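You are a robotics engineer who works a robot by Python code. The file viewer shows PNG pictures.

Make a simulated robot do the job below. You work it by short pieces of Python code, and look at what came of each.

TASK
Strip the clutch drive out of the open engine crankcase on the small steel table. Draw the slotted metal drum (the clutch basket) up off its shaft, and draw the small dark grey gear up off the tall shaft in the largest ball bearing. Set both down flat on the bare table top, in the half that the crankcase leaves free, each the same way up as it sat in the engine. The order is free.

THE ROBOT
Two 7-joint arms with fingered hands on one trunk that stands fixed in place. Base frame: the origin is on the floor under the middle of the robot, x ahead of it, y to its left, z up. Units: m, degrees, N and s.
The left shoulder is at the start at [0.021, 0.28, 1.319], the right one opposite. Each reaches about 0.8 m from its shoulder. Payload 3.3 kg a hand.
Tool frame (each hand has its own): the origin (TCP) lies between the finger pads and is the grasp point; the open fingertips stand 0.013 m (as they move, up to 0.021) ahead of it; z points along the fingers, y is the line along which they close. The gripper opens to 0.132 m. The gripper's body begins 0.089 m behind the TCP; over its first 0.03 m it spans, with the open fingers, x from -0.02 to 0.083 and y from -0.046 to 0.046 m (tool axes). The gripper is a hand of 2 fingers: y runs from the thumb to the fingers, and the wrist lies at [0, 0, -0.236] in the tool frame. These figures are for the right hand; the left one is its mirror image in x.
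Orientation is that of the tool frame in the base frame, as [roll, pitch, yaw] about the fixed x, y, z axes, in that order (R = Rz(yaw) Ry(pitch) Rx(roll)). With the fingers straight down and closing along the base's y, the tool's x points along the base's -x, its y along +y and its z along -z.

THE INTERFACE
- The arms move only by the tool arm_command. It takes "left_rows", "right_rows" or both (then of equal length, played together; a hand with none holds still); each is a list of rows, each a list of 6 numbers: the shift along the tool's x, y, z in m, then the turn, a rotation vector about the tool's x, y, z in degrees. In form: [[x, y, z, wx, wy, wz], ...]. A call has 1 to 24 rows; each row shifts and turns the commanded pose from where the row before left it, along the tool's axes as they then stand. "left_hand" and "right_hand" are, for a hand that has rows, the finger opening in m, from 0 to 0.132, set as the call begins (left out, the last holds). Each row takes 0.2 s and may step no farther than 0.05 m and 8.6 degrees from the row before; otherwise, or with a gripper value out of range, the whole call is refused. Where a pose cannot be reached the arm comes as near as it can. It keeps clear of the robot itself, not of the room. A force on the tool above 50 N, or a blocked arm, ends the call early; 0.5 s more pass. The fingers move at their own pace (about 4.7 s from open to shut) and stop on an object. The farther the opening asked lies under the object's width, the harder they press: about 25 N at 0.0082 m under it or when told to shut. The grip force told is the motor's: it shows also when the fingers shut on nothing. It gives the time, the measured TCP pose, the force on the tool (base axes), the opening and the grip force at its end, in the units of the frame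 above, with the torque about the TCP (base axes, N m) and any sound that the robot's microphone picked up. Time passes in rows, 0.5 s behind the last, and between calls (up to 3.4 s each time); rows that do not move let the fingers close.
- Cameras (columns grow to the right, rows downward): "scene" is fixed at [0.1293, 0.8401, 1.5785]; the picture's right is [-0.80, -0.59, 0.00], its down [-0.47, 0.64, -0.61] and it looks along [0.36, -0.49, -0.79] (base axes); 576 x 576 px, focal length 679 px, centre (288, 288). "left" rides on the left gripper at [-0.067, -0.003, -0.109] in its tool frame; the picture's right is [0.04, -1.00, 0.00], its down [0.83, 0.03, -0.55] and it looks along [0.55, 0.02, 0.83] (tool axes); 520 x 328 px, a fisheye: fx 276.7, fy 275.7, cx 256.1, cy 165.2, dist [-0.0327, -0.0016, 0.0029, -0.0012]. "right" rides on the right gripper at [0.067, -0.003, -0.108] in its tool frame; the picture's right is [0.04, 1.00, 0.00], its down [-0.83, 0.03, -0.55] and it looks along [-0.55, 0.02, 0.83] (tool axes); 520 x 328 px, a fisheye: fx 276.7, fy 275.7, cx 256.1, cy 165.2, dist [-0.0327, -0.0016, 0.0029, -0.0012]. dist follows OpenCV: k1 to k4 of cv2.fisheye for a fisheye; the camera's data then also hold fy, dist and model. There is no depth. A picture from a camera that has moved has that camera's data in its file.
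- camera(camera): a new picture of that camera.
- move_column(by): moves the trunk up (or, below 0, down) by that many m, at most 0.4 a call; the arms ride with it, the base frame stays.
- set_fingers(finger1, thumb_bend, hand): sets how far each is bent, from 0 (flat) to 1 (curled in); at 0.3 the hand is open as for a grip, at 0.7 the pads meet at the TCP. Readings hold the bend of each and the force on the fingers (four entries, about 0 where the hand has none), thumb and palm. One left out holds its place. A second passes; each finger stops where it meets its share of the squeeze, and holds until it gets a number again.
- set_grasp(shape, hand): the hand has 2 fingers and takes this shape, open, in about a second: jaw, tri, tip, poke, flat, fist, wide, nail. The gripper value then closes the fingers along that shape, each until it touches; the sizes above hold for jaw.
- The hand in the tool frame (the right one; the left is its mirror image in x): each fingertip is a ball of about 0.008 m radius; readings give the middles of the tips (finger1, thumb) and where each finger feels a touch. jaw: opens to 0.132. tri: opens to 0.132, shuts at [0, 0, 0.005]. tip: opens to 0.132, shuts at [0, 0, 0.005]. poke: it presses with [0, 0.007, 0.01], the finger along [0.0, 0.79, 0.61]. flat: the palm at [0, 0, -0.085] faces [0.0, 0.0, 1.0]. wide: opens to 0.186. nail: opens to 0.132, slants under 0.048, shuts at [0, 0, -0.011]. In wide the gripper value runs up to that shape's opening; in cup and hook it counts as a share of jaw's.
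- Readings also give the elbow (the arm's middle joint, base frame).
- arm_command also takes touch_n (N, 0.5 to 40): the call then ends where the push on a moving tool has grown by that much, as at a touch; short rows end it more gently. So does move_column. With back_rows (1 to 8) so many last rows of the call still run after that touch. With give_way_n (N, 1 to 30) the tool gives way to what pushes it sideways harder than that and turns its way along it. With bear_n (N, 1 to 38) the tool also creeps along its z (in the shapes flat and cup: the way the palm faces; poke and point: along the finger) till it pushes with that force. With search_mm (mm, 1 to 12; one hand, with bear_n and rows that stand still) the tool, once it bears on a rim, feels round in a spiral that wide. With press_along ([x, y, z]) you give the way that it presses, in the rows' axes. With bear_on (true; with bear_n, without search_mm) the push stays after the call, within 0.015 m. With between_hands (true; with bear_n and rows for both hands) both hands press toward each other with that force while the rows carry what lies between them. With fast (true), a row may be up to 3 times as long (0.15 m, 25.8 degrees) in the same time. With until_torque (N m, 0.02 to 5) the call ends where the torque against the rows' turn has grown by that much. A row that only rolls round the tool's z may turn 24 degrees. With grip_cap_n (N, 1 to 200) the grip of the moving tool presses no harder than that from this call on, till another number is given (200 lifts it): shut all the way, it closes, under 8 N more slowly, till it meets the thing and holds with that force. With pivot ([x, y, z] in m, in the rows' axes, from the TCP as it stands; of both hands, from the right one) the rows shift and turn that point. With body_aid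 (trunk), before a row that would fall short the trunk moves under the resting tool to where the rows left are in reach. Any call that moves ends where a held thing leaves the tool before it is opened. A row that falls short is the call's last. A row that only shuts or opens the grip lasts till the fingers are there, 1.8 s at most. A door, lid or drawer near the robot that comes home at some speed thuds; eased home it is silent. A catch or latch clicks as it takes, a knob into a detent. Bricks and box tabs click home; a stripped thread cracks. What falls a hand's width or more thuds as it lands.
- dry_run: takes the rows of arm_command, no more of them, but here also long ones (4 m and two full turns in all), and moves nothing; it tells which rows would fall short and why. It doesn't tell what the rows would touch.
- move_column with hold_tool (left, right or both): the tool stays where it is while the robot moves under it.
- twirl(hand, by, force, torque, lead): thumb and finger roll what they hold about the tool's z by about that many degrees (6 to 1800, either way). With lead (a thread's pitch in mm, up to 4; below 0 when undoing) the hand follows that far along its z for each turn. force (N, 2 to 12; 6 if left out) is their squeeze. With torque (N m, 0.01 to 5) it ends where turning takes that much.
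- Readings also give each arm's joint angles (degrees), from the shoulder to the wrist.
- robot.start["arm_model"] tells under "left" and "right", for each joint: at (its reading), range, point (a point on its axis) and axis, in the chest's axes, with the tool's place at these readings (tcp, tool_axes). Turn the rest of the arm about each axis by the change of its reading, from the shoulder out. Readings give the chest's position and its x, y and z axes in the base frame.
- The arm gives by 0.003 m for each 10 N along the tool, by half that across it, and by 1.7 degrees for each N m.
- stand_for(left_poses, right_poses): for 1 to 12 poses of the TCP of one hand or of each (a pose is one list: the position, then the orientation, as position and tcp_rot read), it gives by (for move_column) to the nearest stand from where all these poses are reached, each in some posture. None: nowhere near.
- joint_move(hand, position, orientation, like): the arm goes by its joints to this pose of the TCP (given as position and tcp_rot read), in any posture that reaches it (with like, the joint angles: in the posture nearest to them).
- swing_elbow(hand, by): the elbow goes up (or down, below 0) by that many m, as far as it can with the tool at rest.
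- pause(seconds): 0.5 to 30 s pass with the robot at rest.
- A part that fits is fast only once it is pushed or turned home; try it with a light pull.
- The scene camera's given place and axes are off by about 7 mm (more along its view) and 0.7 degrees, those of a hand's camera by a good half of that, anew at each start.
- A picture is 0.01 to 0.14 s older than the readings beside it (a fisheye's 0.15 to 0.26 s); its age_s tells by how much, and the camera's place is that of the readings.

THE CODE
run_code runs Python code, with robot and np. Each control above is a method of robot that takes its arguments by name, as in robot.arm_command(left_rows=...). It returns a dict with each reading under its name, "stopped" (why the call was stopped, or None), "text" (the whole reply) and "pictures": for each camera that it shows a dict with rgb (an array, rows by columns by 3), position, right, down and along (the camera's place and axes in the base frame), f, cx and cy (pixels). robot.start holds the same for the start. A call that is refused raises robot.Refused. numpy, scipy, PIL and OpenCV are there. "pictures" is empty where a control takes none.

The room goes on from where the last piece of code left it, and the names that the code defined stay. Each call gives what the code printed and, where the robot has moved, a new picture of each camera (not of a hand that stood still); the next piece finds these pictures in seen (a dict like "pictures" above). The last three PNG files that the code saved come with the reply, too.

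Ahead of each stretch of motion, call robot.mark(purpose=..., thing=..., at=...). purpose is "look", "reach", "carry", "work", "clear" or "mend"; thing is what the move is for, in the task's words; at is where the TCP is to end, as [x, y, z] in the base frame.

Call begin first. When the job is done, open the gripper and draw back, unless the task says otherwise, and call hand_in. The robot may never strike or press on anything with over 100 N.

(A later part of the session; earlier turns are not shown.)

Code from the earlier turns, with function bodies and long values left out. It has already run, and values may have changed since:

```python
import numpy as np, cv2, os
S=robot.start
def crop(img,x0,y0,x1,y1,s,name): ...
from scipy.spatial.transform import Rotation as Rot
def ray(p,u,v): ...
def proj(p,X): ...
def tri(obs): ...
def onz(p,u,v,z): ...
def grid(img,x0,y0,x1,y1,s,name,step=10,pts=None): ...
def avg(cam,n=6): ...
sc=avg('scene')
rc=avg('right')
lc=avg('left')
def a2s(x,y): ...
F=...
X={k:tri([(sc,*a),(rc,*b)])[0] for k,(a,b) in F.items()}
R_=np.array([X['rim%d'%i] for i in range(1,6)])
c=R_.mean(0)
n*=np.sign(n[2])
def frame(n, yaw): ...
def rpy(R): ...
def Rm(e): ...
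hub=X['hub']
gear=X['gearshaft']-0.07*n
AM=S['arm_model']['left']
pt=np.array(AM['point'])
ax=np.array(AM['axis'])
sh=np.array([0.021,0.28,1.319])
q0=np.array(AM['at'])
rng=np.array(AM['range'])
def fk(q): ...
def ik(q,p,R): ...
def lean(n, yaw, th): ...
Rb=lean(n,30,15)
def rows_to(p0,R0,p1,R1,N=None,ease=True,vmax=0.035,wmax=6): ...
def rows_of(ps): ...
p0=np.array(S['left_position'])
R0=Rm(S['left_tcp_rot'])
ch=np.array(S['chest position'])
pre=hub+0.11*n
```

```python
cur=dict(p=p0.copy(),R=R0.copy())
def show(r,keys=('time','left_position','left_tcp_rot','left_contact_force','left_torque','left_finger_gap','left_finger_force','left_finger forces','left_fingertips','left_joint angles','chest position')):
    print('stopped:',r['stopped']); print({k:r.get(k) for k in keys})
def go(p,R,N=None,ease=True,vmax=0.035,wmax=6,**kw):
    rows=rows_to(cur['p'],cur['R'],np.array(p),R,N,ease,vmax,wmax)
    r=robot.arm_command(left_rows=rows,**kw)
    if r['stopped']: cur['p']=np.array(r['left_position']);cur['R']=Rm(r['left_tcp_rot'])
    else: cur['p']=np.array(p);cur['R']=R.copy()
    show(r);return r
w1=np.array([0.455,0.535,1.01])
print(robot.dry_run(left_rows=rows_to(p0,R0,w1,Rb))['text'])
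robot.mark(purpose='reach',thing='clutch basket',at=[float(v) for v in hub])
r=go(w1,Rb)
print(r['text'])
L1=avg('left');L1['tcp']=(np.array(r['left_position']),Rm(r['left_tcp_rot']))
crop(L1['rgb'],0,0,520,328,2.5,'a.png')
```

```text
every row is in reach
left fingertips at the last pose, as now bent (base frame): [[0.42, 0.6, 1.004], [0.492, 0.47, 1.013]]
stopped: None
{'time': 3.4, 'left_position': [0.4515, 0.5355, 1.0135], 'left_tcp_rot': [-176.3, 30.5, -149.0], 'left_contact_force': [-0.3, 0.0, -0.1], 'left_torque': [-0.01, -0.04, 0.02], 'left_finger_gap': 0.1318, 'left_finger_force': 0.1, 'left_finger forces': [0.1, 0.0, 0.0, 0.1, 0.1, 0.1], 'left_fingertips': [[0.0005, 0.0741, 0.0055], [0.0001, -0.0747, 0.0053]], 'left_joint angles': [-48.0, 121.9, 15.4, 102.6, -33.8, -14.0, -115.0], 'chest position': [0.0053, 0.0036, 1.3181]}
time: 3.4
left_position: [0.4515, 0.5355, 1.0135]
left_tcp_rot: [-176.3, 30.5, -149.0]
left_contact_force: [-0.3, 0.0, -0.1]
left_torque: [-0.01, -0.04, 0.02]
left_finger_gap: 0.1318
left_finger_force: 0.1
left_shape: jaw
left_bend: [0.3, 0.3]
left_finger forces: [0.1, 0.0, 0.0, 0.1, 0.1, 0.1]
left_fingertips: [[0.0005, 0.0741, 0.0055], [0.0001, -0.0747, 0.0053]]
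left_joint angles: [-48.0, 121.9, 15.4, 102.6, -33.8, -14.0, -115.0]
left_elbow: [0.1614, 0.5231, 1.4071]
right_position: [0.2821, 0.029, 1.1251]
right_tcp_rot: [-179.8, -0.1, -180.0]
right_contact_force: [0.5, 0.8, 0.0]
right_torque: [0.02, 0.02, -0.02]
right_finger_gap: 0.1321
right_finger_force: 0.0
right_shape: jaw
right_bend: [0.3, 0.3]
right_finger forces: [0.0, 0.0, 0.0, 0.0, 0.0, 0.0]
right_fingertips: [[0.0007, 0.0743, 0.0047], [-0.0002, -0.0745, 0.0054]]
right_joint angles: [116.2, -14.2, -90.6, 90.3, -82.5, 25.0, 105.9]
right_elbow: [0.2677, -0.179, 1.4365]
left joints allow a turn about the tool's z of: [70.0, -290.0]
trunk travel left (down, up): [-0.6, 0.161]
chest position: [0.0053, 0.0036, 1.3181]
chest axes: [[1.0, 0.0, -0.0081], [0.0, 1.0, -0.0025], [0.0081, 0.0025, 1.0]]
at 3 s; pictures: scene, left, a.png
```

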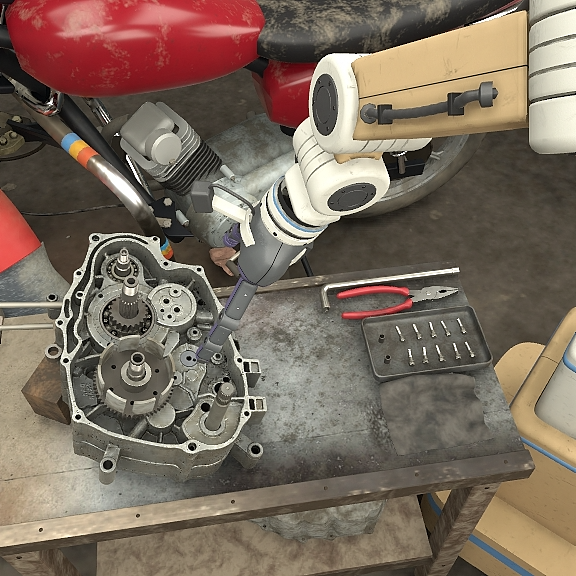

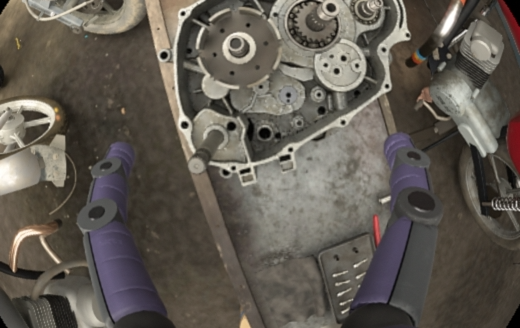

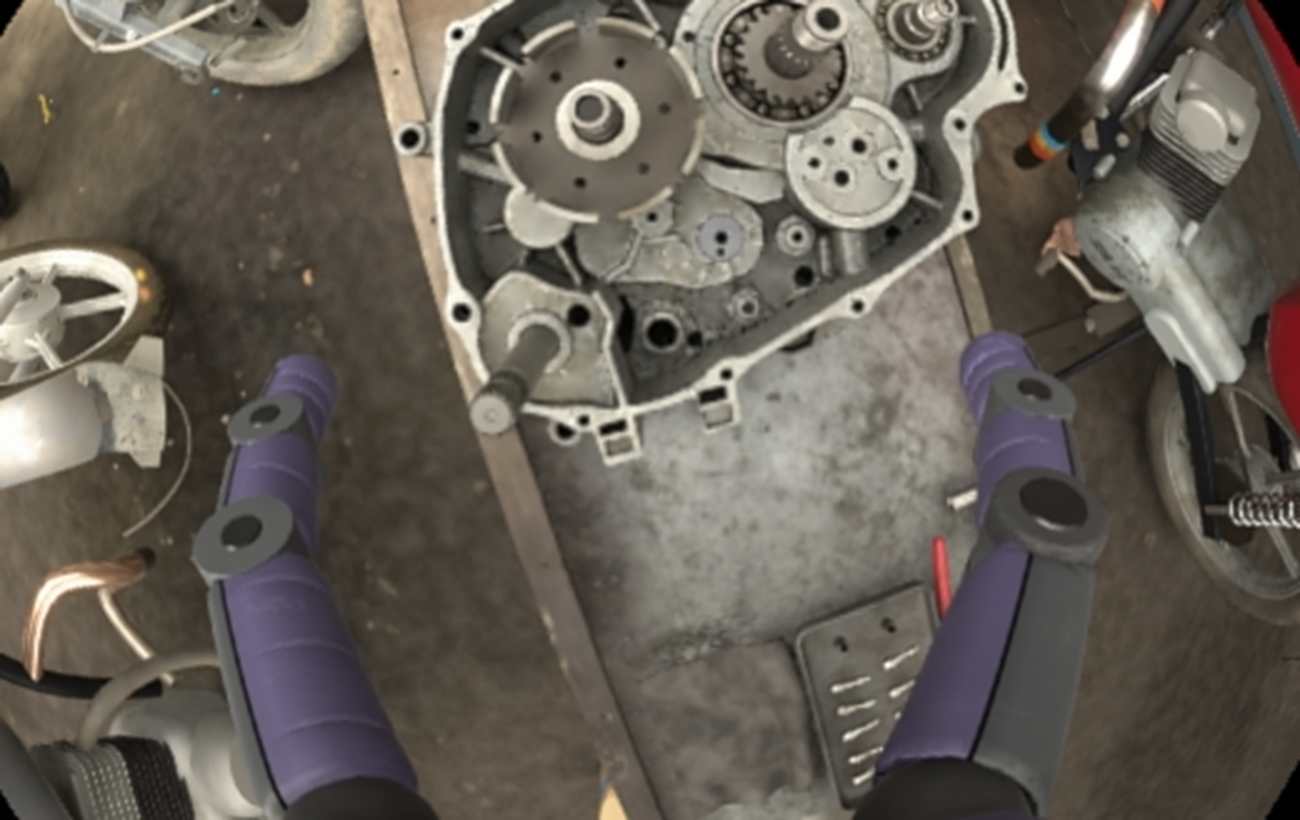

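```python
print({a:b for a,b in L1.items() if a!='rgb'})
S1=avg('scene')
grid(L1['rgb'],150,0,420,190,5,'a.png')
grid(sc['rgb'],40,225,280,490,5,'b.png')
grid(S1['rgb'],170,170,340,380,5,'c.png',pts=[proj(S1,L1['tcp'][0]+L1['tcp'][1]@np.array(t)) for t in r['left_fingertips']])
```

```text
{'position': array([0.4538, 0.5403, 1.1411]), 'right': array([ 0.4567, -0.8889,  0.0353]), 'down': array([-0.8892, -0.4548,  0.0508]), 'along': array([-0.0291, -0.0546, -0.9981]), 'f': 276.7, 'cx': 256.1, 'cy': 165.2, 'fy': 275.7, 'dist': array([-0.0327, -0.0016,  0.0029, -0.0012]), 'model': 'fisheye', 'age_s': 0.193, 'tcp': (array([0.4515, 0.5355, 1.0135]), array([[-0.7386, -0.4859,  0.4674],
       [-0.4438,  0.8722,  0.2055],
       [-0.5075, -0.0556, -0.8598]]))}
at 3 s; pictures: a.png, b.png, c.png
```

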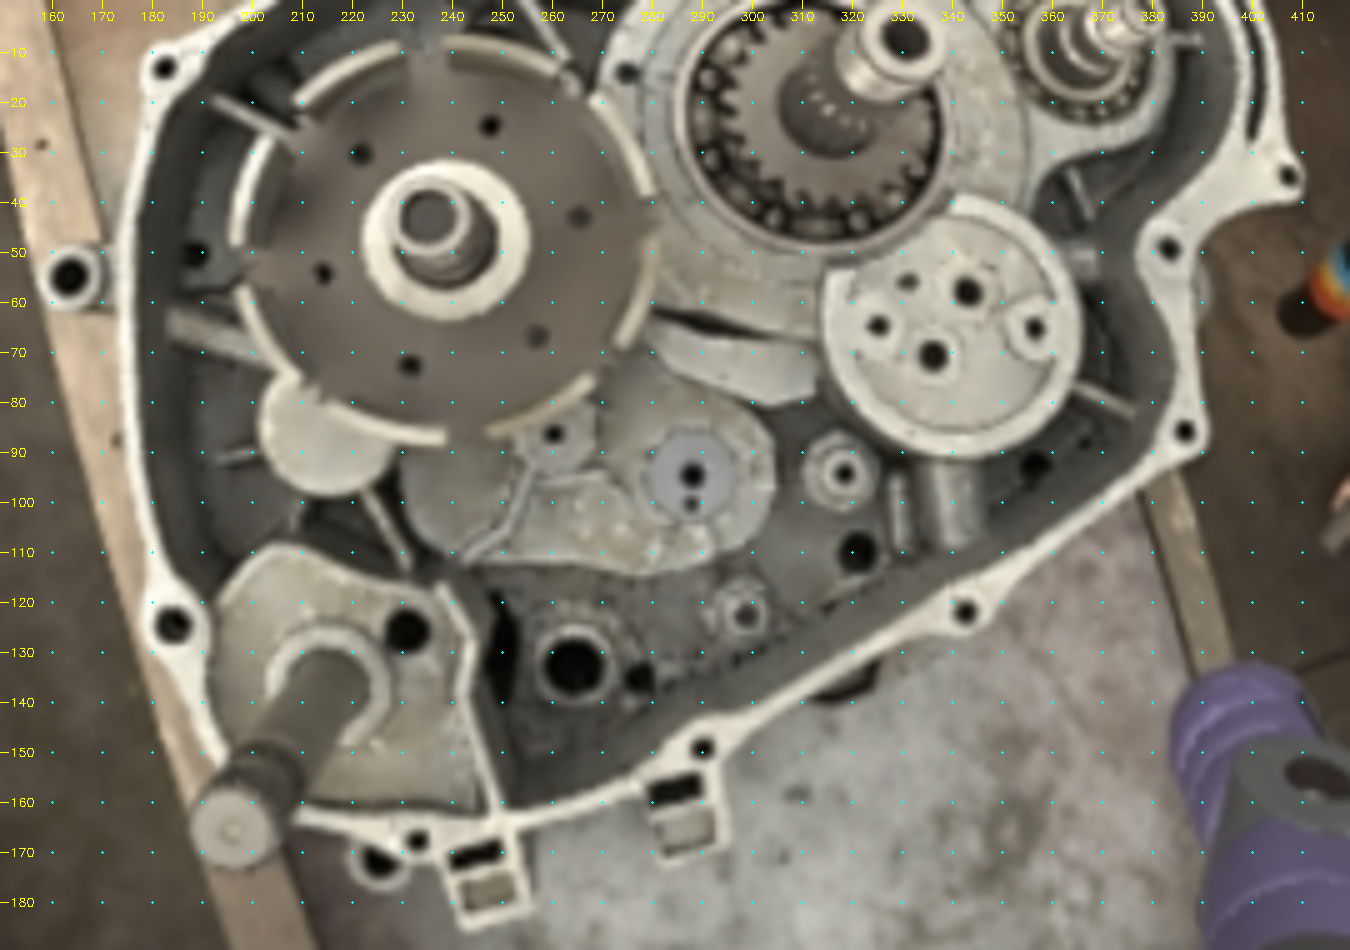

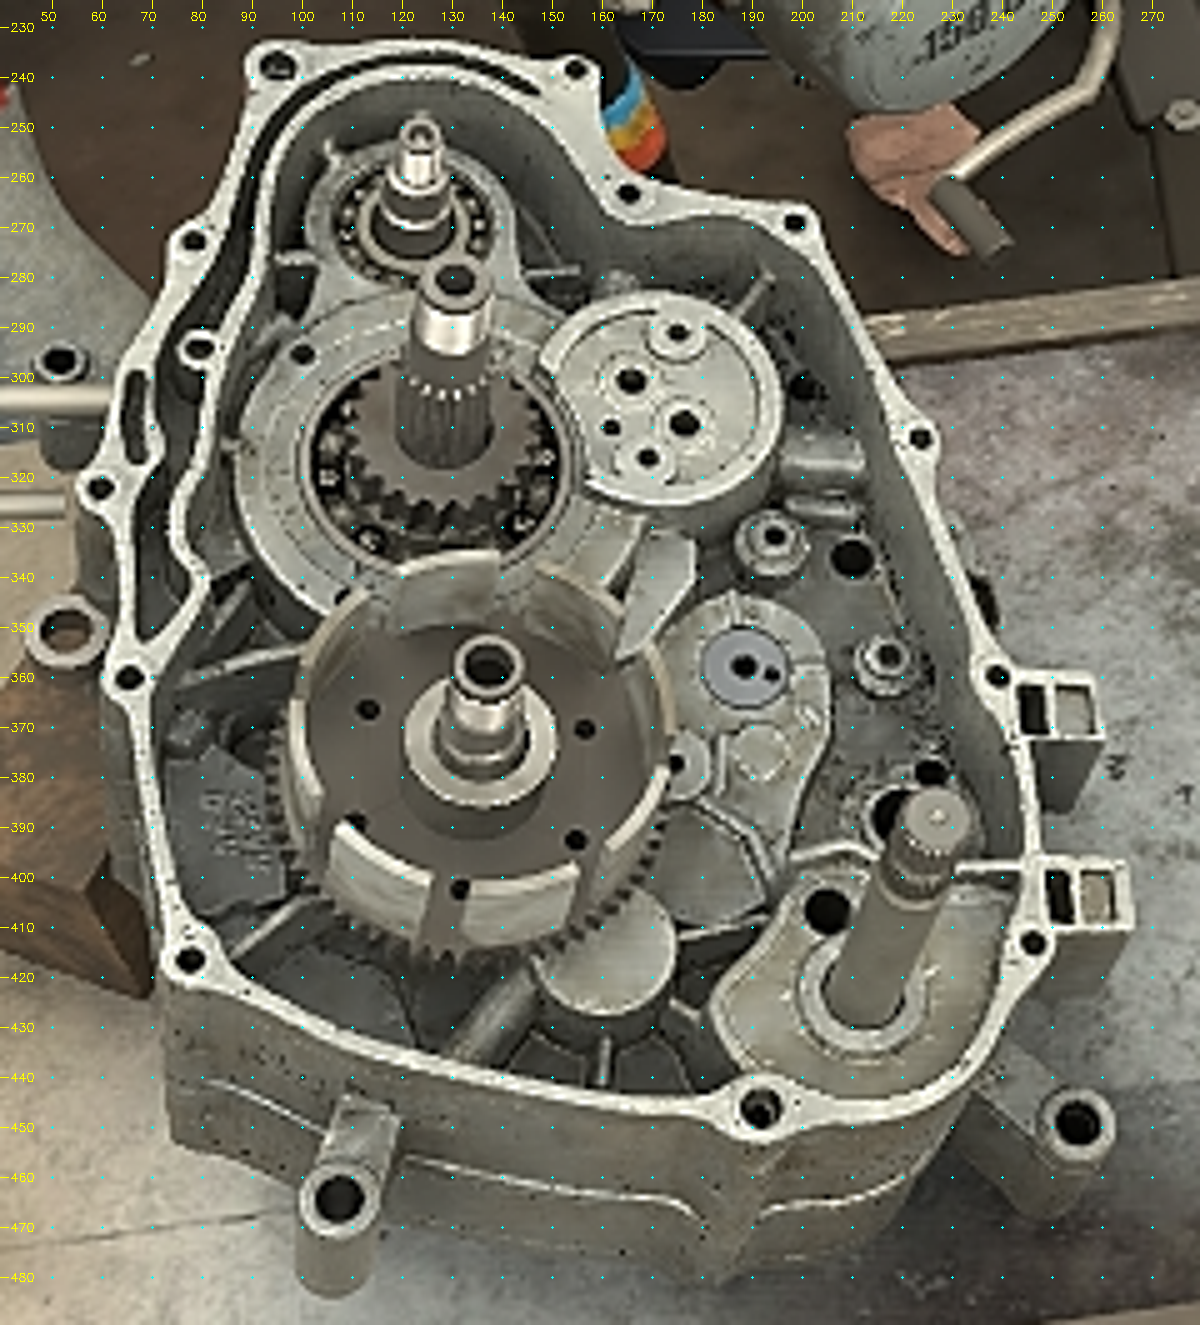

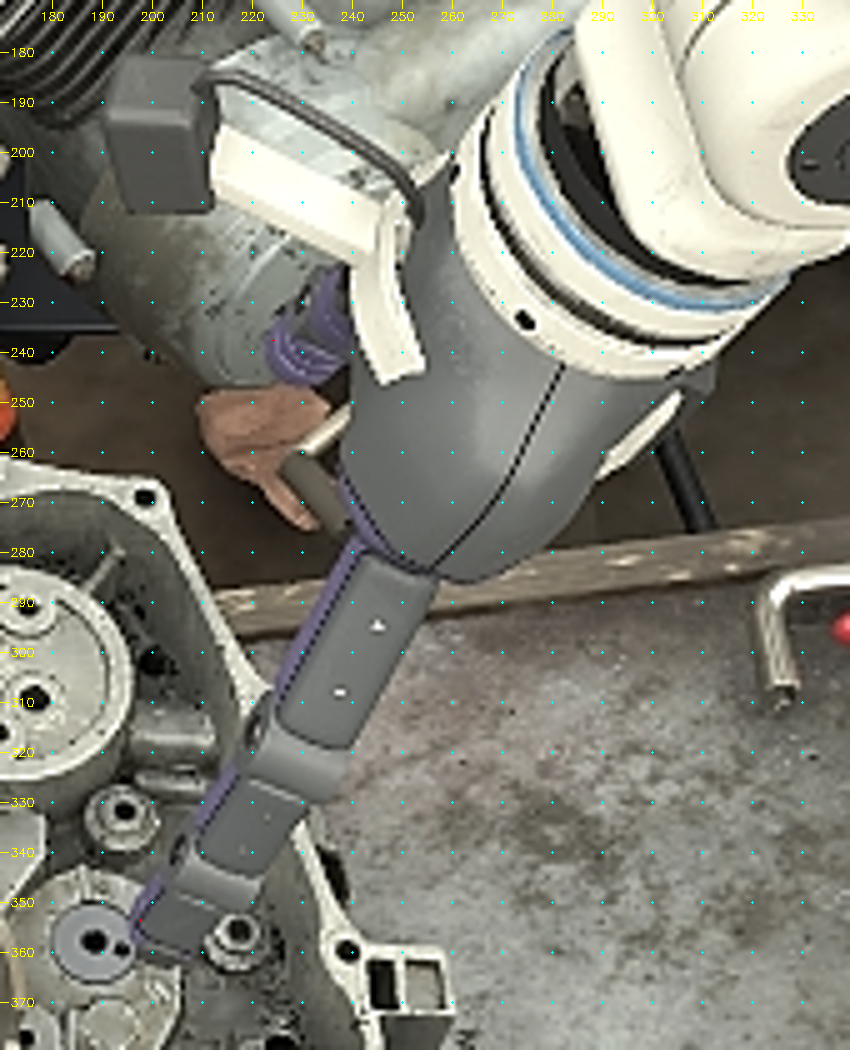

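```python
from scipy.optimize import least_squares
def dark(p,u,v,rad=3.2):
    g=p['rgb'].astype(float).mean(2)
    for it in range(5):
        xs,ys=np.meshgrid(np.arange(-rad,rad+.01,.25),np.arange(-rad,rad+.01,.25))
        z=cv2.remap(g.astype(np.float32),(xs+u).astype(np.float32),(ys+v).astype(np.float32),cv2.INTER_CUBIC)
        m=np.hypot(xs,ys)<=rad
        edge=np.percentile(z[m&(np.hypot(xs,ys)>rad-.6)],30)
        w=np.clip((edge*.6+z[m].min()*.4)-z,0,None)*m
        if w.sum()<=0:break
        u+=(w*xs).sum()/w.sum();v+=(w*ys).sum()/w.sum()
    return (u,v)
fs=lambda x,y:(40+x/5-.5,225+y/5-.5); fl=lambda x,y:(150+x/5-.5,y/5-.5)
H={'rim1':((1033,943),(418,840),3.3),'rim2':((996,675),(702,748),3.3),'rim3':((920,438),(965,612),3.3),'rim4':((189,960),(164,67),3.5),
'rim6':((760,1110),(173,625),5.5),'rim7':((795,222),(1185,431),3.3),'rim8':((629,193),(1169,248),3.3),'rim9':((575,69),(1289,176),3.3),
'blue':((745,666),(692,474),3.3),'p1':((632,380),(968,292),3.8),'p2':((684,423),(933,355),4),'p3':((611,427),(908,281),3),'p4':((647,457),(878,326),3),'p5':((677,332),(1035,328),3),
'boss':((775,536),(844,473),3),'bh':((302,354),(627,72),3.2),'b1':((369,709),(490,125),3.2),'b2':((576,840),(410,365),3.2),'b3':((585,729),(537,337),3.2),'lug2':((340,1200),(68,275),6),
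'basketshaft':((488,666),(428,215),6),'gearshaft':((456,280),(904,38),6)}
OBS={}
for k,(a,b,rad) in H.items():
    OBS[k]={'sc':dark(sc,*fs(*a),rad),'L1':dark(L1,*fl(*b),rad)}
OBS['kick']={'sc':fs(937,817),'L1':fl(233,830)}
OBS['hub']={'sc':(135.7,372.3),'L1':fl(446,239)}
OBS['b4']={'sc':fs(460,889),'L1':fl(324,274)}
OBS['bal']={'sc':fs(421,136),'L1':fl(1130,15)}
for k,(a,b) in F.items():
    if k in('basketshaft','gearshaft','hub'):continue
    OBS.setdefault(k,{'sc':a})['rc']=b
OBS['plierhole']['L0']=(397,7);OBS['pliertip']['L0']=(405,18.5);OBS['hexend']['L0']=(422.3,12.3);OBS['bolt2']['L0']=(354.3,51.7)
OBS['handle2']['L1']=(375,215);OBS['bolt']['L1']=(355.5,265.3)
CAM={'sc':(sc,'s'),'rc':(rc,'r'),'L0':(lc,'l'),'L1':(L1,'l')}
def adj(p,x):
    M=np.stack([p['right'],p['down'],p['along']],1);u,_,vt=np.linalg.svd(M);M=u@vt
    q=dict(p);q['position']=p['position']+M@x[:3];M=M@Rot.from_rotvec(x[3:6]).as_matrix()
    q['right'],q['down'],q['along']=M.T;return q
def bundle():
    global X,OFF,C
    ks=list(OBS);X0=np.array([tri([(CAM[c][0],*uv) for c,uv in OBS[k].items()])[0] for k in ks])
    ids={'s':0,'r':1,'l':2};cn=list(CAM)
    sig=np.r_[[.004,.004,.008],[.007]*3,[.0025]*3,[.004]*3,[.0025]*3,[.004]*3,np.tile([.0005]*3+[.001]*3,len(cn))]
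    m=len(sig)
    def cams(x):return {c:adj(p,x[6*ids[t]:6*ids[t]+6]+x[18+6*cn.index(c):24+6*cn.index(c)]) for c,(p,t) in CAM.items()}
    def res(x):
        cs=cams(x);Xs=x[m:].reshape(-1,3);o=[x[:m]/sig]
        for c in cn:
            I=[i for i,k in enumerate(ks) if c in OBS[k]]
            o.append(((proj(cs[c],Xs[I])-np.array([OBS[ks[i]][c] for i in I]))/0.3).ravel())
        return np.concatenate(o)
    s=least_squares(res,np.r_[np.zeros(m),X0.ravel()],loss='soft_l1',f_scale=2,x_scale=0.01)
    X=dict(zip(ks,s.x[m:].reshape(-1,3)));OFF={t:s.x[6*i:6*i+6] for t,i in ids.items()};C=cams(s.x)
    print(s.cost,OFF)
    cov=np.linalg.inv(s.jac.T@s.jac);print('sd',np.sqrt(np.diag(cov))[12:18])
    for k in ks:
        e={c:round(float(np.linalg.norm(proj(C[c],X[k])-uv)),1) for c,uv in OBS[k].items()}
        if max(e.values())>0.6:print(k,e)
def report():
    global n,c
    R_=np.array([X[k] for k in X if k.startswith('rim')]); c=R_.mean(0)
    n=np.linalg.svd(R_-c)[2][2]; n*=np.sign(n[2]); print(n,np.degrees(np.arccos(n[2])),(R_-c)@n)
    for k in X: print(k,X[k],round((X[k]-c)@n,4))
bundle();report()
print(proj(adj(S1,OFF['s']),[L1['tcp'][0]+L1['tcp'][1]@np.array(t) for t in r['left_fingertips']]))
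```

```text
325.00854613665064 {'s': array([ 0.0007,  0.0013, -0.0111,  0.0066, -0.0054,  0.0013]), 'r': array([ 0.0008, -0.0002,  0.0033, -0.0023,  0.0002,  0.0016]), 'l': array([ 0.0019,  0.0006, -0.0015, -0.0122,  0.002 ,  0.0019])}
sd [0.0018 0.002  0.0019 0.0034 0.0031 0.0023]
bh {'sc': 3.6, 'L1': 40.1}
basketshaft {'sc': 1.3, 'L1': 1.0}
bal {'sc': 0.9, 'L1': 0.7}
[-0.2443 -0.0827  0.9662] 14.945870625935783 [-0.0005  0.0005  0.0022 -0.0003 -0.0014 -0.     -0.0004 -0.0016  0.0016]
rim1 [0.4236 0.5413 0.784 ] -0.0005
rim2 [0.4784 0.4874 0.7944] 0.0005
rim3 [0.5402 0.4447 0.8081] 0.0022
rim4 [0.5694 0.687  0.8335] -0.0003
rim6 [0.4453 0.6224 0.7955] -0.0014
rim7 [0.6131 0.4133 0.8215] -0.0
rim8 [0.6521 0.4404 0.8333] -0.0004
rim9 [0.6933 0.4178 0.8405] -0.0016
blue [0.5435 0.5211 0.7814] -0.0307
p1 [0.6176 0.4808 0.8124] -0.0155
p2 [0.5977 0.4811 0.8082] -0.0147
p3 [0.6114 0.496  0.8119] -0.0157
p4 [0.5954 0.498  0.8126] -0.0113
p5 [0.6178 0.4607 0.8142] -0.0121
boss [0.563  0.4852 0.7868] -0.0272
bh [0.599  0.5856 0.9425] 0.1061
b1 [0.5918 0.6072 0.8246] -0.0079
b2 [0.5303 0.5974 0.8064] -0.0096
b3 [0.5505 0.5723 0.8089] -0.01
lug2 [0.5184 0.7002 0.7853] -0.0356
basketshaft [0.5434 0.5996 0.8815] 0.0595
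gearshaft [0.6156 0.5295 0.9069] 0.0722
kick [0.4199 0.5714 0.8964] 0.1064
hub [0.555  0.5998 0.8362] 0.013
b4 [0.541  0.6274 0.8128] -0.0085
bal [0.6806 0.484  0.8778] 0.0321
plierhole [0.3417 0.1186 0.6713] -0.0545
pliertip [0.3222 0.0995 0.671 ] -0.0484
hexend [0.3426 0.0569 0.6697] -0.0511
handle1 [0.4824 0.2288 0.6657] -0.1034
handle2 [0.4534 0.2587 0.6658] -0.0987
dowel1 [0.3752 0.2611 0.6756] -0.0703
dowel2 [0.3466 0.2894 0.6751] -0.0661
bolt [0.3464 0.2425 0.6687] -0.0684
bolt2 [0.2414 0.2043 0.6711] -0.0373
lug [0.4068 0.549  0.7109] -0.0677
rim5 [0.6337 0.6436 0.8481] 0.0016
[[202.1071 355.8142]
 [228.1564 241.8444]]
at 3 s; pictures: none, as the robot has not moved
```

```python
del OBS['bh'];OBS['basketshaft']={'sc':(137.3,357.7),'L1':fl(429,217)}
bundle();report()
def onpl(p,u,v,q,nn):
    o,d=ray(p,u,v);return o+d*((q-o)@nn)/(d@nn)
E=frame(n,0);ex,ey=-E[:,0],E[:,1]
def pol(q,o):
    d=q-o;return round(np.hypot(d@ex,d@ey),4),round(np.degrees(np.arctan2(d@ey,d@ex)),1),round((q-c)@n,4)
print('wall corners')
for a,b in [((119,339),(556,71)),((139.5,335.7),(645,193)),((119,339),(592,97)),((107,389.5),(396,48)),((126,400.7),(297,100)),((107,389.5),(268,137)),((126,400.7),(237,244)),((155,398),(297,376)),((172.5,377.5),(445,438))]:
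    q,e=tri([(C['sc'],*a),(C['L1'],*fl(*b))]);print(a,b,pol(q,X['hub']),np.round(e,4))
for k in X:
    if k in('gearshaft','basketshaft','kick','b1','b2','b3','b4'):print(k,pol(X[k],X['hub']))
for k in('bal','p1','p2','p3','p4','hub'):print(k,pol(X[k],X['gearshaft']))
print('gear centre',pol(tri([(C['sc'],128.5,310),(C['L1'],*fl(829,108))])[0],X['gearshaft']))
print('bearing centre',pol(tri([(C['sc'],126.5,317.5),(C['L1'],*fl(816,118))])[0],X['gearshaft']))
```

```text
26.293536545416444 {'s': array([ 0.0007, -0.0005, -0.0111,  0.0049, -0.0055,  0.0005]), 'r': array([ 0.0007, -0.    ,  0.0031, -0.0023,  0.0001,  0.0014]), 'l': array([ 0.0011,  0.0006, -0.0009, -0.0118,  0.0039,  0.0021])}
sd [0.0017 0.002  0.0018 0.0034 0.0033 0.0023]
bal {'sc': 1.0, 'L1': 0.8}
[-0.2446 -0.0818  0.9662] 14.948061609390747 [-0.0005  0.0005  0.0021 -0.0003 -0.0014  0.0003 -0.0003 -0.0019  0.0016]
rim1 [0.4237 0.5412 0.784 ] -0.0005
rim2 [0.4784 0.4874 0.7943] 0.0005
rim3 [0.5403 0.4448 0.808 ] 0.0021
rim4 [0.5694 0.6869 0.8334] -0.0003
rim6 [0.4455 0.6223 0.7954] -0.0014
rim7 [0.6128 0.4137 0.8219] 0.0003
rim8 [0.6519 0.4407 0.8335] -0.0003
rim9 [0.6934 0.4179 0.8403] -0.0019
blue [0.5435 0.5211 0.7813] -0.0307
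p1 [0.6175 0.481  0.8126] -0.0153
p2 [0.5975 0.4813 0.8085] -0.0145
p3 [0.6112 0.4962 0.8121] -0.0155
p4 [0.5952 0.4981 0.8129] -0.011
p5 [0.6176 0.4609 0.8145] -0.0119
boss [0.5629 0.4854 0.7869] -0.0271
b1 [0.5917 0.6072 0.8246] -0.0078
b2 [0.5303 0.5974 0.8065] -0.0095
b3 [0.5505 0.5723 0.809 ] -0.0098
lug2 [0.5186 0.7001 0.7849] -0.0358
basketshaft [0.5442 0.597  0.8777] 0.056
gearshaft [0.615  0.5298 0.9076] 0.073
kick [0.42   0.5714 0.8968] 0.107
hub [0.5549 0.5998 0.8364] 0.0133
b4 [0.541  0.6273 0.8128] -0.0085
bal [0.6805 0.4842 0.8777] 0.0319
plierhole [0.3418 0.1185 0.671 ] -0.055
pliertip [0.3223 0.0993 0.6707] -0.049
hexend [0.3428 0.0566 0.6693] -0.0518
handle1 [0.4825 0.2287 0.6653] -0.104
handle2 [0.4536 0.2585 0.6655] -0.0992
dowel1 [0.3752 0.261  0.6754] -0.0706
dowel2 [0.3467 0.2893 0.675 ] -0.0664
bolt [0.3466 0.2423 0.6684] -0.0689
bolt2 [0.2414 0.2041 0.671 ] -0.0375
lug [0.4067 0.5489 0.7108] -0.0677
rim5 [0.6338 0.6436 0.848 ] 0.0016
wall corners
(119, 339) (556, 71) (np.float64(0.0406), np.float64(-10.3), np.float64(0.044)) [0.002 0.002]
(139.5, 335.7) (645, 193) (np.float64(0.0458), np.float64(-51.5), np.float64(0.0276)) [0.0001 0.0001]
(119, 339) (592, 97) (np.float64(0.0465), np.float64(-18.8), np.float64(0.0259)) [0.0001 0.0001]
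(107, 389.5) (396, 48) (np.float64(0.0455), np.float64(49.1), np.float64(-0.0119)) [0.0128 0.0128]
(126, 400.7) (297, 100) (np.float64(0.0414), np.float64(92.4), np.float64(0.0187)) [0.018 0.018]
(107, 389.5) (268, 137) (np.float64(0.0463), np.float64(84.4), np.float64(0.0279)) [0.0003 0.0003]
(126, 400.7) (237, 244) (np.float64(0.0464), np.float64(117.8), np.float64(0.0268)) [0.0003 0.0003]
(155, 398) (297, 376) (np.float64(0.0466), np.float64(161.7), np.float64(0.0258)) [0.0009 0.0009]
(172.5, 377.5) (445, 438) (np.float64(0.0472), np.float64(-152.8), np.float64(0.0255)) [0. 0.]
b1 (np.float64(0.0333), np.float64(9.9), np.float64(-0.0078))
b2 (np.float64(0.0315), np.float64(-172.3), np.float64(-0.0095))
b3 (np.float64(0.0314), np.float64(-110.5), np.float64(-0.0098))
basketshaft (np.float64(0.0008), np.float64(104.9), np.float64(0.056))
gearshaft (np.float64(0.1), np.float64(-40.7), np.float64(0.073))
kick (np.float64(0.1178), np.float64(-169.9), np.float64(0.107))
b4 (np.float64(0.0322), np.float64(126.6), np.float64(-0.0085))
bal (np.float64(0.0747), np.float64(-41.2), np.float64(0.0319))
p1 (np.float64(0.0601), np.float64(-110.4), np.float64(-0.0153))
p2 (np.float64(0.0695), np.float64(-126.5), np.float64(-0.0145))
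p3 (np.float64(0.0492), np.float64(-123.5), np.float64(-0.0155))
p4 (np.float64(0.0574), np.float64(-137.6), np.float64(-0.011))
hub (np.float64(0.1), np.float64(139.3), np.float64(0.0133))
gear centre (np.float64(0.0013), np.float64(173.5), np.float64(0.0034))
bearing centre (np.float64(0.0015), np.float64(-15.3), np.float64(-0.0211))
at 3 s; pictures: none, as the robot has not moved
```

```python
def at_h(q,h): return q+n*(h-(q-c)@n)
bax=(at_h(X['hub'],0)+at_h(X['basketshaft'],0))/2; gax=at_h(X['gearshaft'],0)
def frame2(ang):
    y=ex*np.cos(np.radians(ang))+ey*np.sin(np.radians(ang));return np.stack([np.cross(y,-n),y,-n],1)
Ry=lambda t:Rot.from_euler('y',-t,degrees=True).as_matrix()
up=np.array([0,0,1.])
for lb,lg in((12,20),(15,22),(15,25)):
    Rb=frame2(101)@Ry(lb);Rg=frame2(115)@Ry(lg)
    poses=[(bax+.023*n,Rb),(bax+.12*n,Rb),(np.array([.37,.41,.70]),lean(up,11,lb)),(gax+.007*n,Rg),(gax+.12*n,Rg),(np.array([.47,.33,.68]),lean(up,20,lg))]
    print(lb,lg,robot.stand_for(left_poses=[list(p)+list(rpy(R)) for p,R in poses])['text'],[round(np.linalg.norm(p-.236*R[:,2]-(sh-.25*up)),3) for p,R in poses])
tp,tR=L1['tcp']
for uv in[(95,213),(106,165.5),(421.5,200),(413,156)]:
    print(tR.T@(onpl(C['L1'],*uv,tp-0.010*tR[:,0],tR[:,0])-tp))
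tips=[tp+tR@np.array(t) for t in r['left_fingertips']]
def sphere_outline(p,q,rad):
    d=q-p['position'];L=np.linalg.norm(d);d/=L;a=np.cross(d,[0.3,0.5,1]);a/=np.linalg.norm(a);b=np.cross(d,a)
    t=np.linspace(0,2*np.pi,50);return proj(p,q+rad*(np.outer(np.cos(t),a)+np.outer(np.sin(t),b)))
grid(L1['rgb'],70,120,160,240,7,'a.png',pts=sphere_outline(C['L1'],tips[0],.008))
grid(L1['rgb'],360,120,450,240,7,'b.png',pts=sphere_outline(C['L1'],tips[1],.008))
```

```text
12 20 by: -0.3 [np.float64(0.518), np.float64(0.501), np.float64(0.352), np.float64(0.527), np.float64(0.503), np.float64(0.41)]
15 22 by: -0.3 [np.float64(0.508), np.float64(0.49), np.float64(0.343), np.float64(0.521), np.float64(0.496), np.float64(0.404)]
15 25 by: -0.3 [np.float64(0.508), np.float64(0.49), np.float64(0.343), np.float64(0.512), np.float64(0.485), np.float64(0.396)]
[-0.01    0.0534 -0.049 ]
[-0.01    0.0631 -0.0187]
[-0.01   -0.0606 -0.0477]
[-0.01   -0.0714 -0.0197]
at 3 s; pictures: scene, a.png, b.png
```

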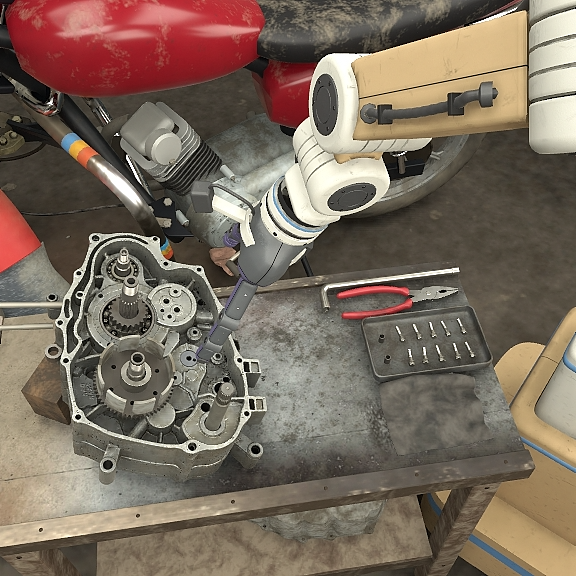

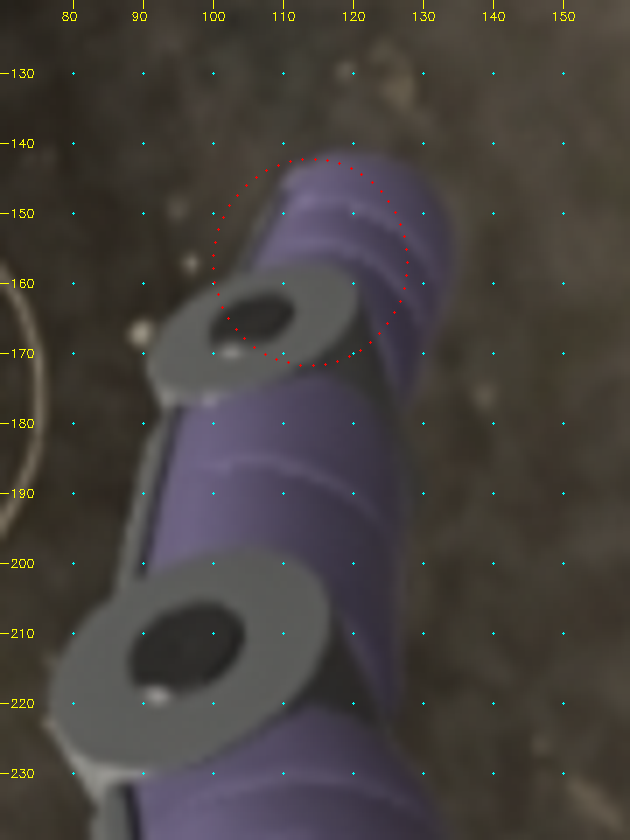

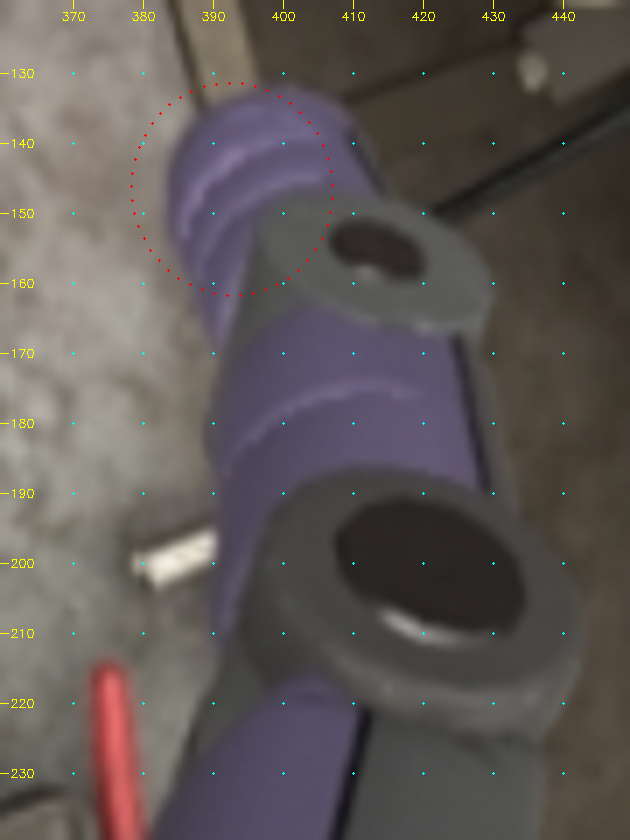

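```python
Rb=frame2(101)@Ry(15)
robot.mark(purpose='reach',thing='clutch basket',at=[float(v) for v in bax+.023*n])
r=robot.move_column(by=-0.27,hold_tool='left');print(r['text'])
cur['p']=np.array(r['left_position']);cur['R']=Rm(r['left_tcp_rot'])
pre=bax+0.095*n
print(robot.dry_run(left_rows=rows_to(cur['p'],cur['R'],pre,Rb)+rows_to(pre,Rb,bax+.02*n,Rb))['text'])
# clearance of the fingertips from the tall shafts on the way
rv=Rot.from_matrix(cur['R'].T@Rb).as_rotvec()
for u in np.linspace(0,1,6):
    p=cur['p']+(pre-cur['p'])*u;R=cur['R']@Rot.from_rotvec(rv*u).as_matrix()
    print([[round(np.linalg.norm(p+R@np.array([0,s*.074,.005])-X[k]),3) for s in(1,-1)] for k in('kick','gearshaft')])
```

```text
time: 7.8
left_position: [0.4524, 0.5344, 1.0145]
left_tcp_rot: [-176.3, 30.5, -149.0]
left_contact_force: [-0.2, 0.5, 0.4]
left_torque: [0.05, 0.0, 0.01]
left_finger_gap: 0.1318
left_finger_force: 0.1
left_shape: jaw
left_bend: [0.3, 0.3]
left_finger forces: [0.2, 0.1, 0.0, 0.0, 0.0, 0.1]
left_fingertips: [[0.0005, 0.0741, 0.0055], [0.0001, -0.0747, 0.0053]]
left_joint angles: [-5.3, 134.0, 17.7, 94.9, -64.3, 20.2, -120.1]
left_elbow: [0.1021, 0.4822, 1.2509]
right_position: [0.2814, 0.0275, 0.8564]
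right_tcp_rot: [-179.8, -0.1, 179.9]
right_contact_force: [-0.2, -0.1, 0.8]
right_torque: [0.01, 0.03, -0.02]
right_finger_gap: 0.1321
right_finger_force: 0.0
right_shape: jaw
right_bend: [0.3, 0.3]
right_finger forces: [0.1, 0.0, 0.1, 0.0, 0.0, 0.0]
right_fingertips: [[0.0007, 0.0743, 0.0047], [-0.0002, -0.0745, 0.0054]]
right_joint angles: [120.0, -14.4, -88.0, 93.8, -83.7, 23.8, 110.0]
right_elbow: [0.2886, -0.1824, 1.1694]
trunk travel left (down, up): [-0.33, 0.431]
chest position: [0.0207, 0.0023, 1.0506]
chest axes: [[0.996, -0.0002, -0.0893], [0.0, 1.0, -0.0024], [0.0893, 0.0024, 0.996]]
every row is in reach
left fingertips at the last pose, as now bent (base frame): [[0.542, 0.673, 0.84], [0.572, 0.527, 0.835]]
[[np.float64(0.113), np.float64(0.17)], [np.float64(0.231), np.float64(0.174)]]
[[np.float64(0.102), np.float64(0.156)], [np.float64(0.211), np.float64(0.149)]]
[[np.float64(0.1), np.float64(0.146)], [np.float64(0.193), np.float64(0.125)]]
[[np.float64(0.106), np.float64(0.14)], [np.float64(0.18), np.float64(0.102)]]
[[np.float64(0.121), np.float64(0.139)], [np.float64(0.17), np.float64(0.08)]]
[[np.float64(0.14), np.float64(0.142)], [np.float64(0.165), np.float64(0.063)]]
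at 8 s; pictures: scene, right
```

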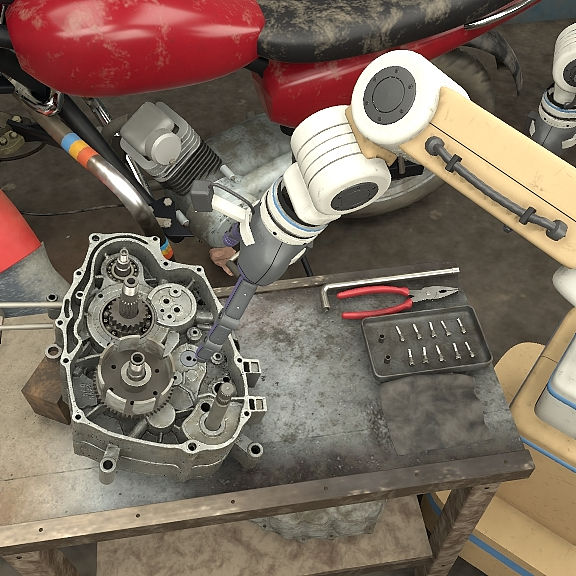

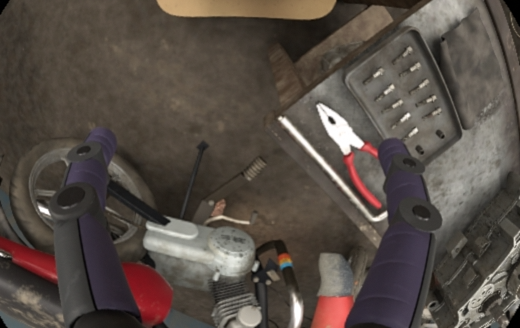

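```python
r=go(pre,Rb,left_hand=0.118);print(pre,rpy(Rb))
L2=avg('left');L2['tcp']=(np.array(r['left_position']),Rm(r['left_tcp_rot']));L2['tips']=r['left_fingertips']
R2=avg('right');S2=avg('scene')
a=adj(L2,OFF['l'])
grid(L2['rgb'],0,0,520,328,2.8,'a.png',step=20,pts=proj(a,list(X.values())))
grid(R2['rgb'],270,30,470,230,5,'b.png',pts=proj(adj(R2,OFF['r']),list(X.values())))
```

```text
stopped: None
{'time': 9.6, 'left_position': [0.5351, 0.5942, 0.9149], 'left_tcp_rot': [177.8, 29.4, -169.3], 'left_contact_force': [0.4, 0.5, -0.9], 'left_torque': [-0.01, 0.0, 0.0], 'left_finger_gap': 0.1165, 'left_finger_force': 0.0, 'left_finger forces': [0.0, 0.0, 0.0, 0.1, 0.1, 0.1], 'left_fingertips': [[0.0001, 0.0673, 0.0044], [0.0, -0.067, 0.0048]], 'left_joint angles': [-32.1, 133.3, 14.1, 70.4, -41.2, 25.8, -144.1], 'chest position': [0.0223, 0.0034, 1.052]}
[0.5348 0.5934 0.9154] [ 177.949    29.8283 -169.2034]
at 10 s; pictures: scene, left, a.png, b.png
```

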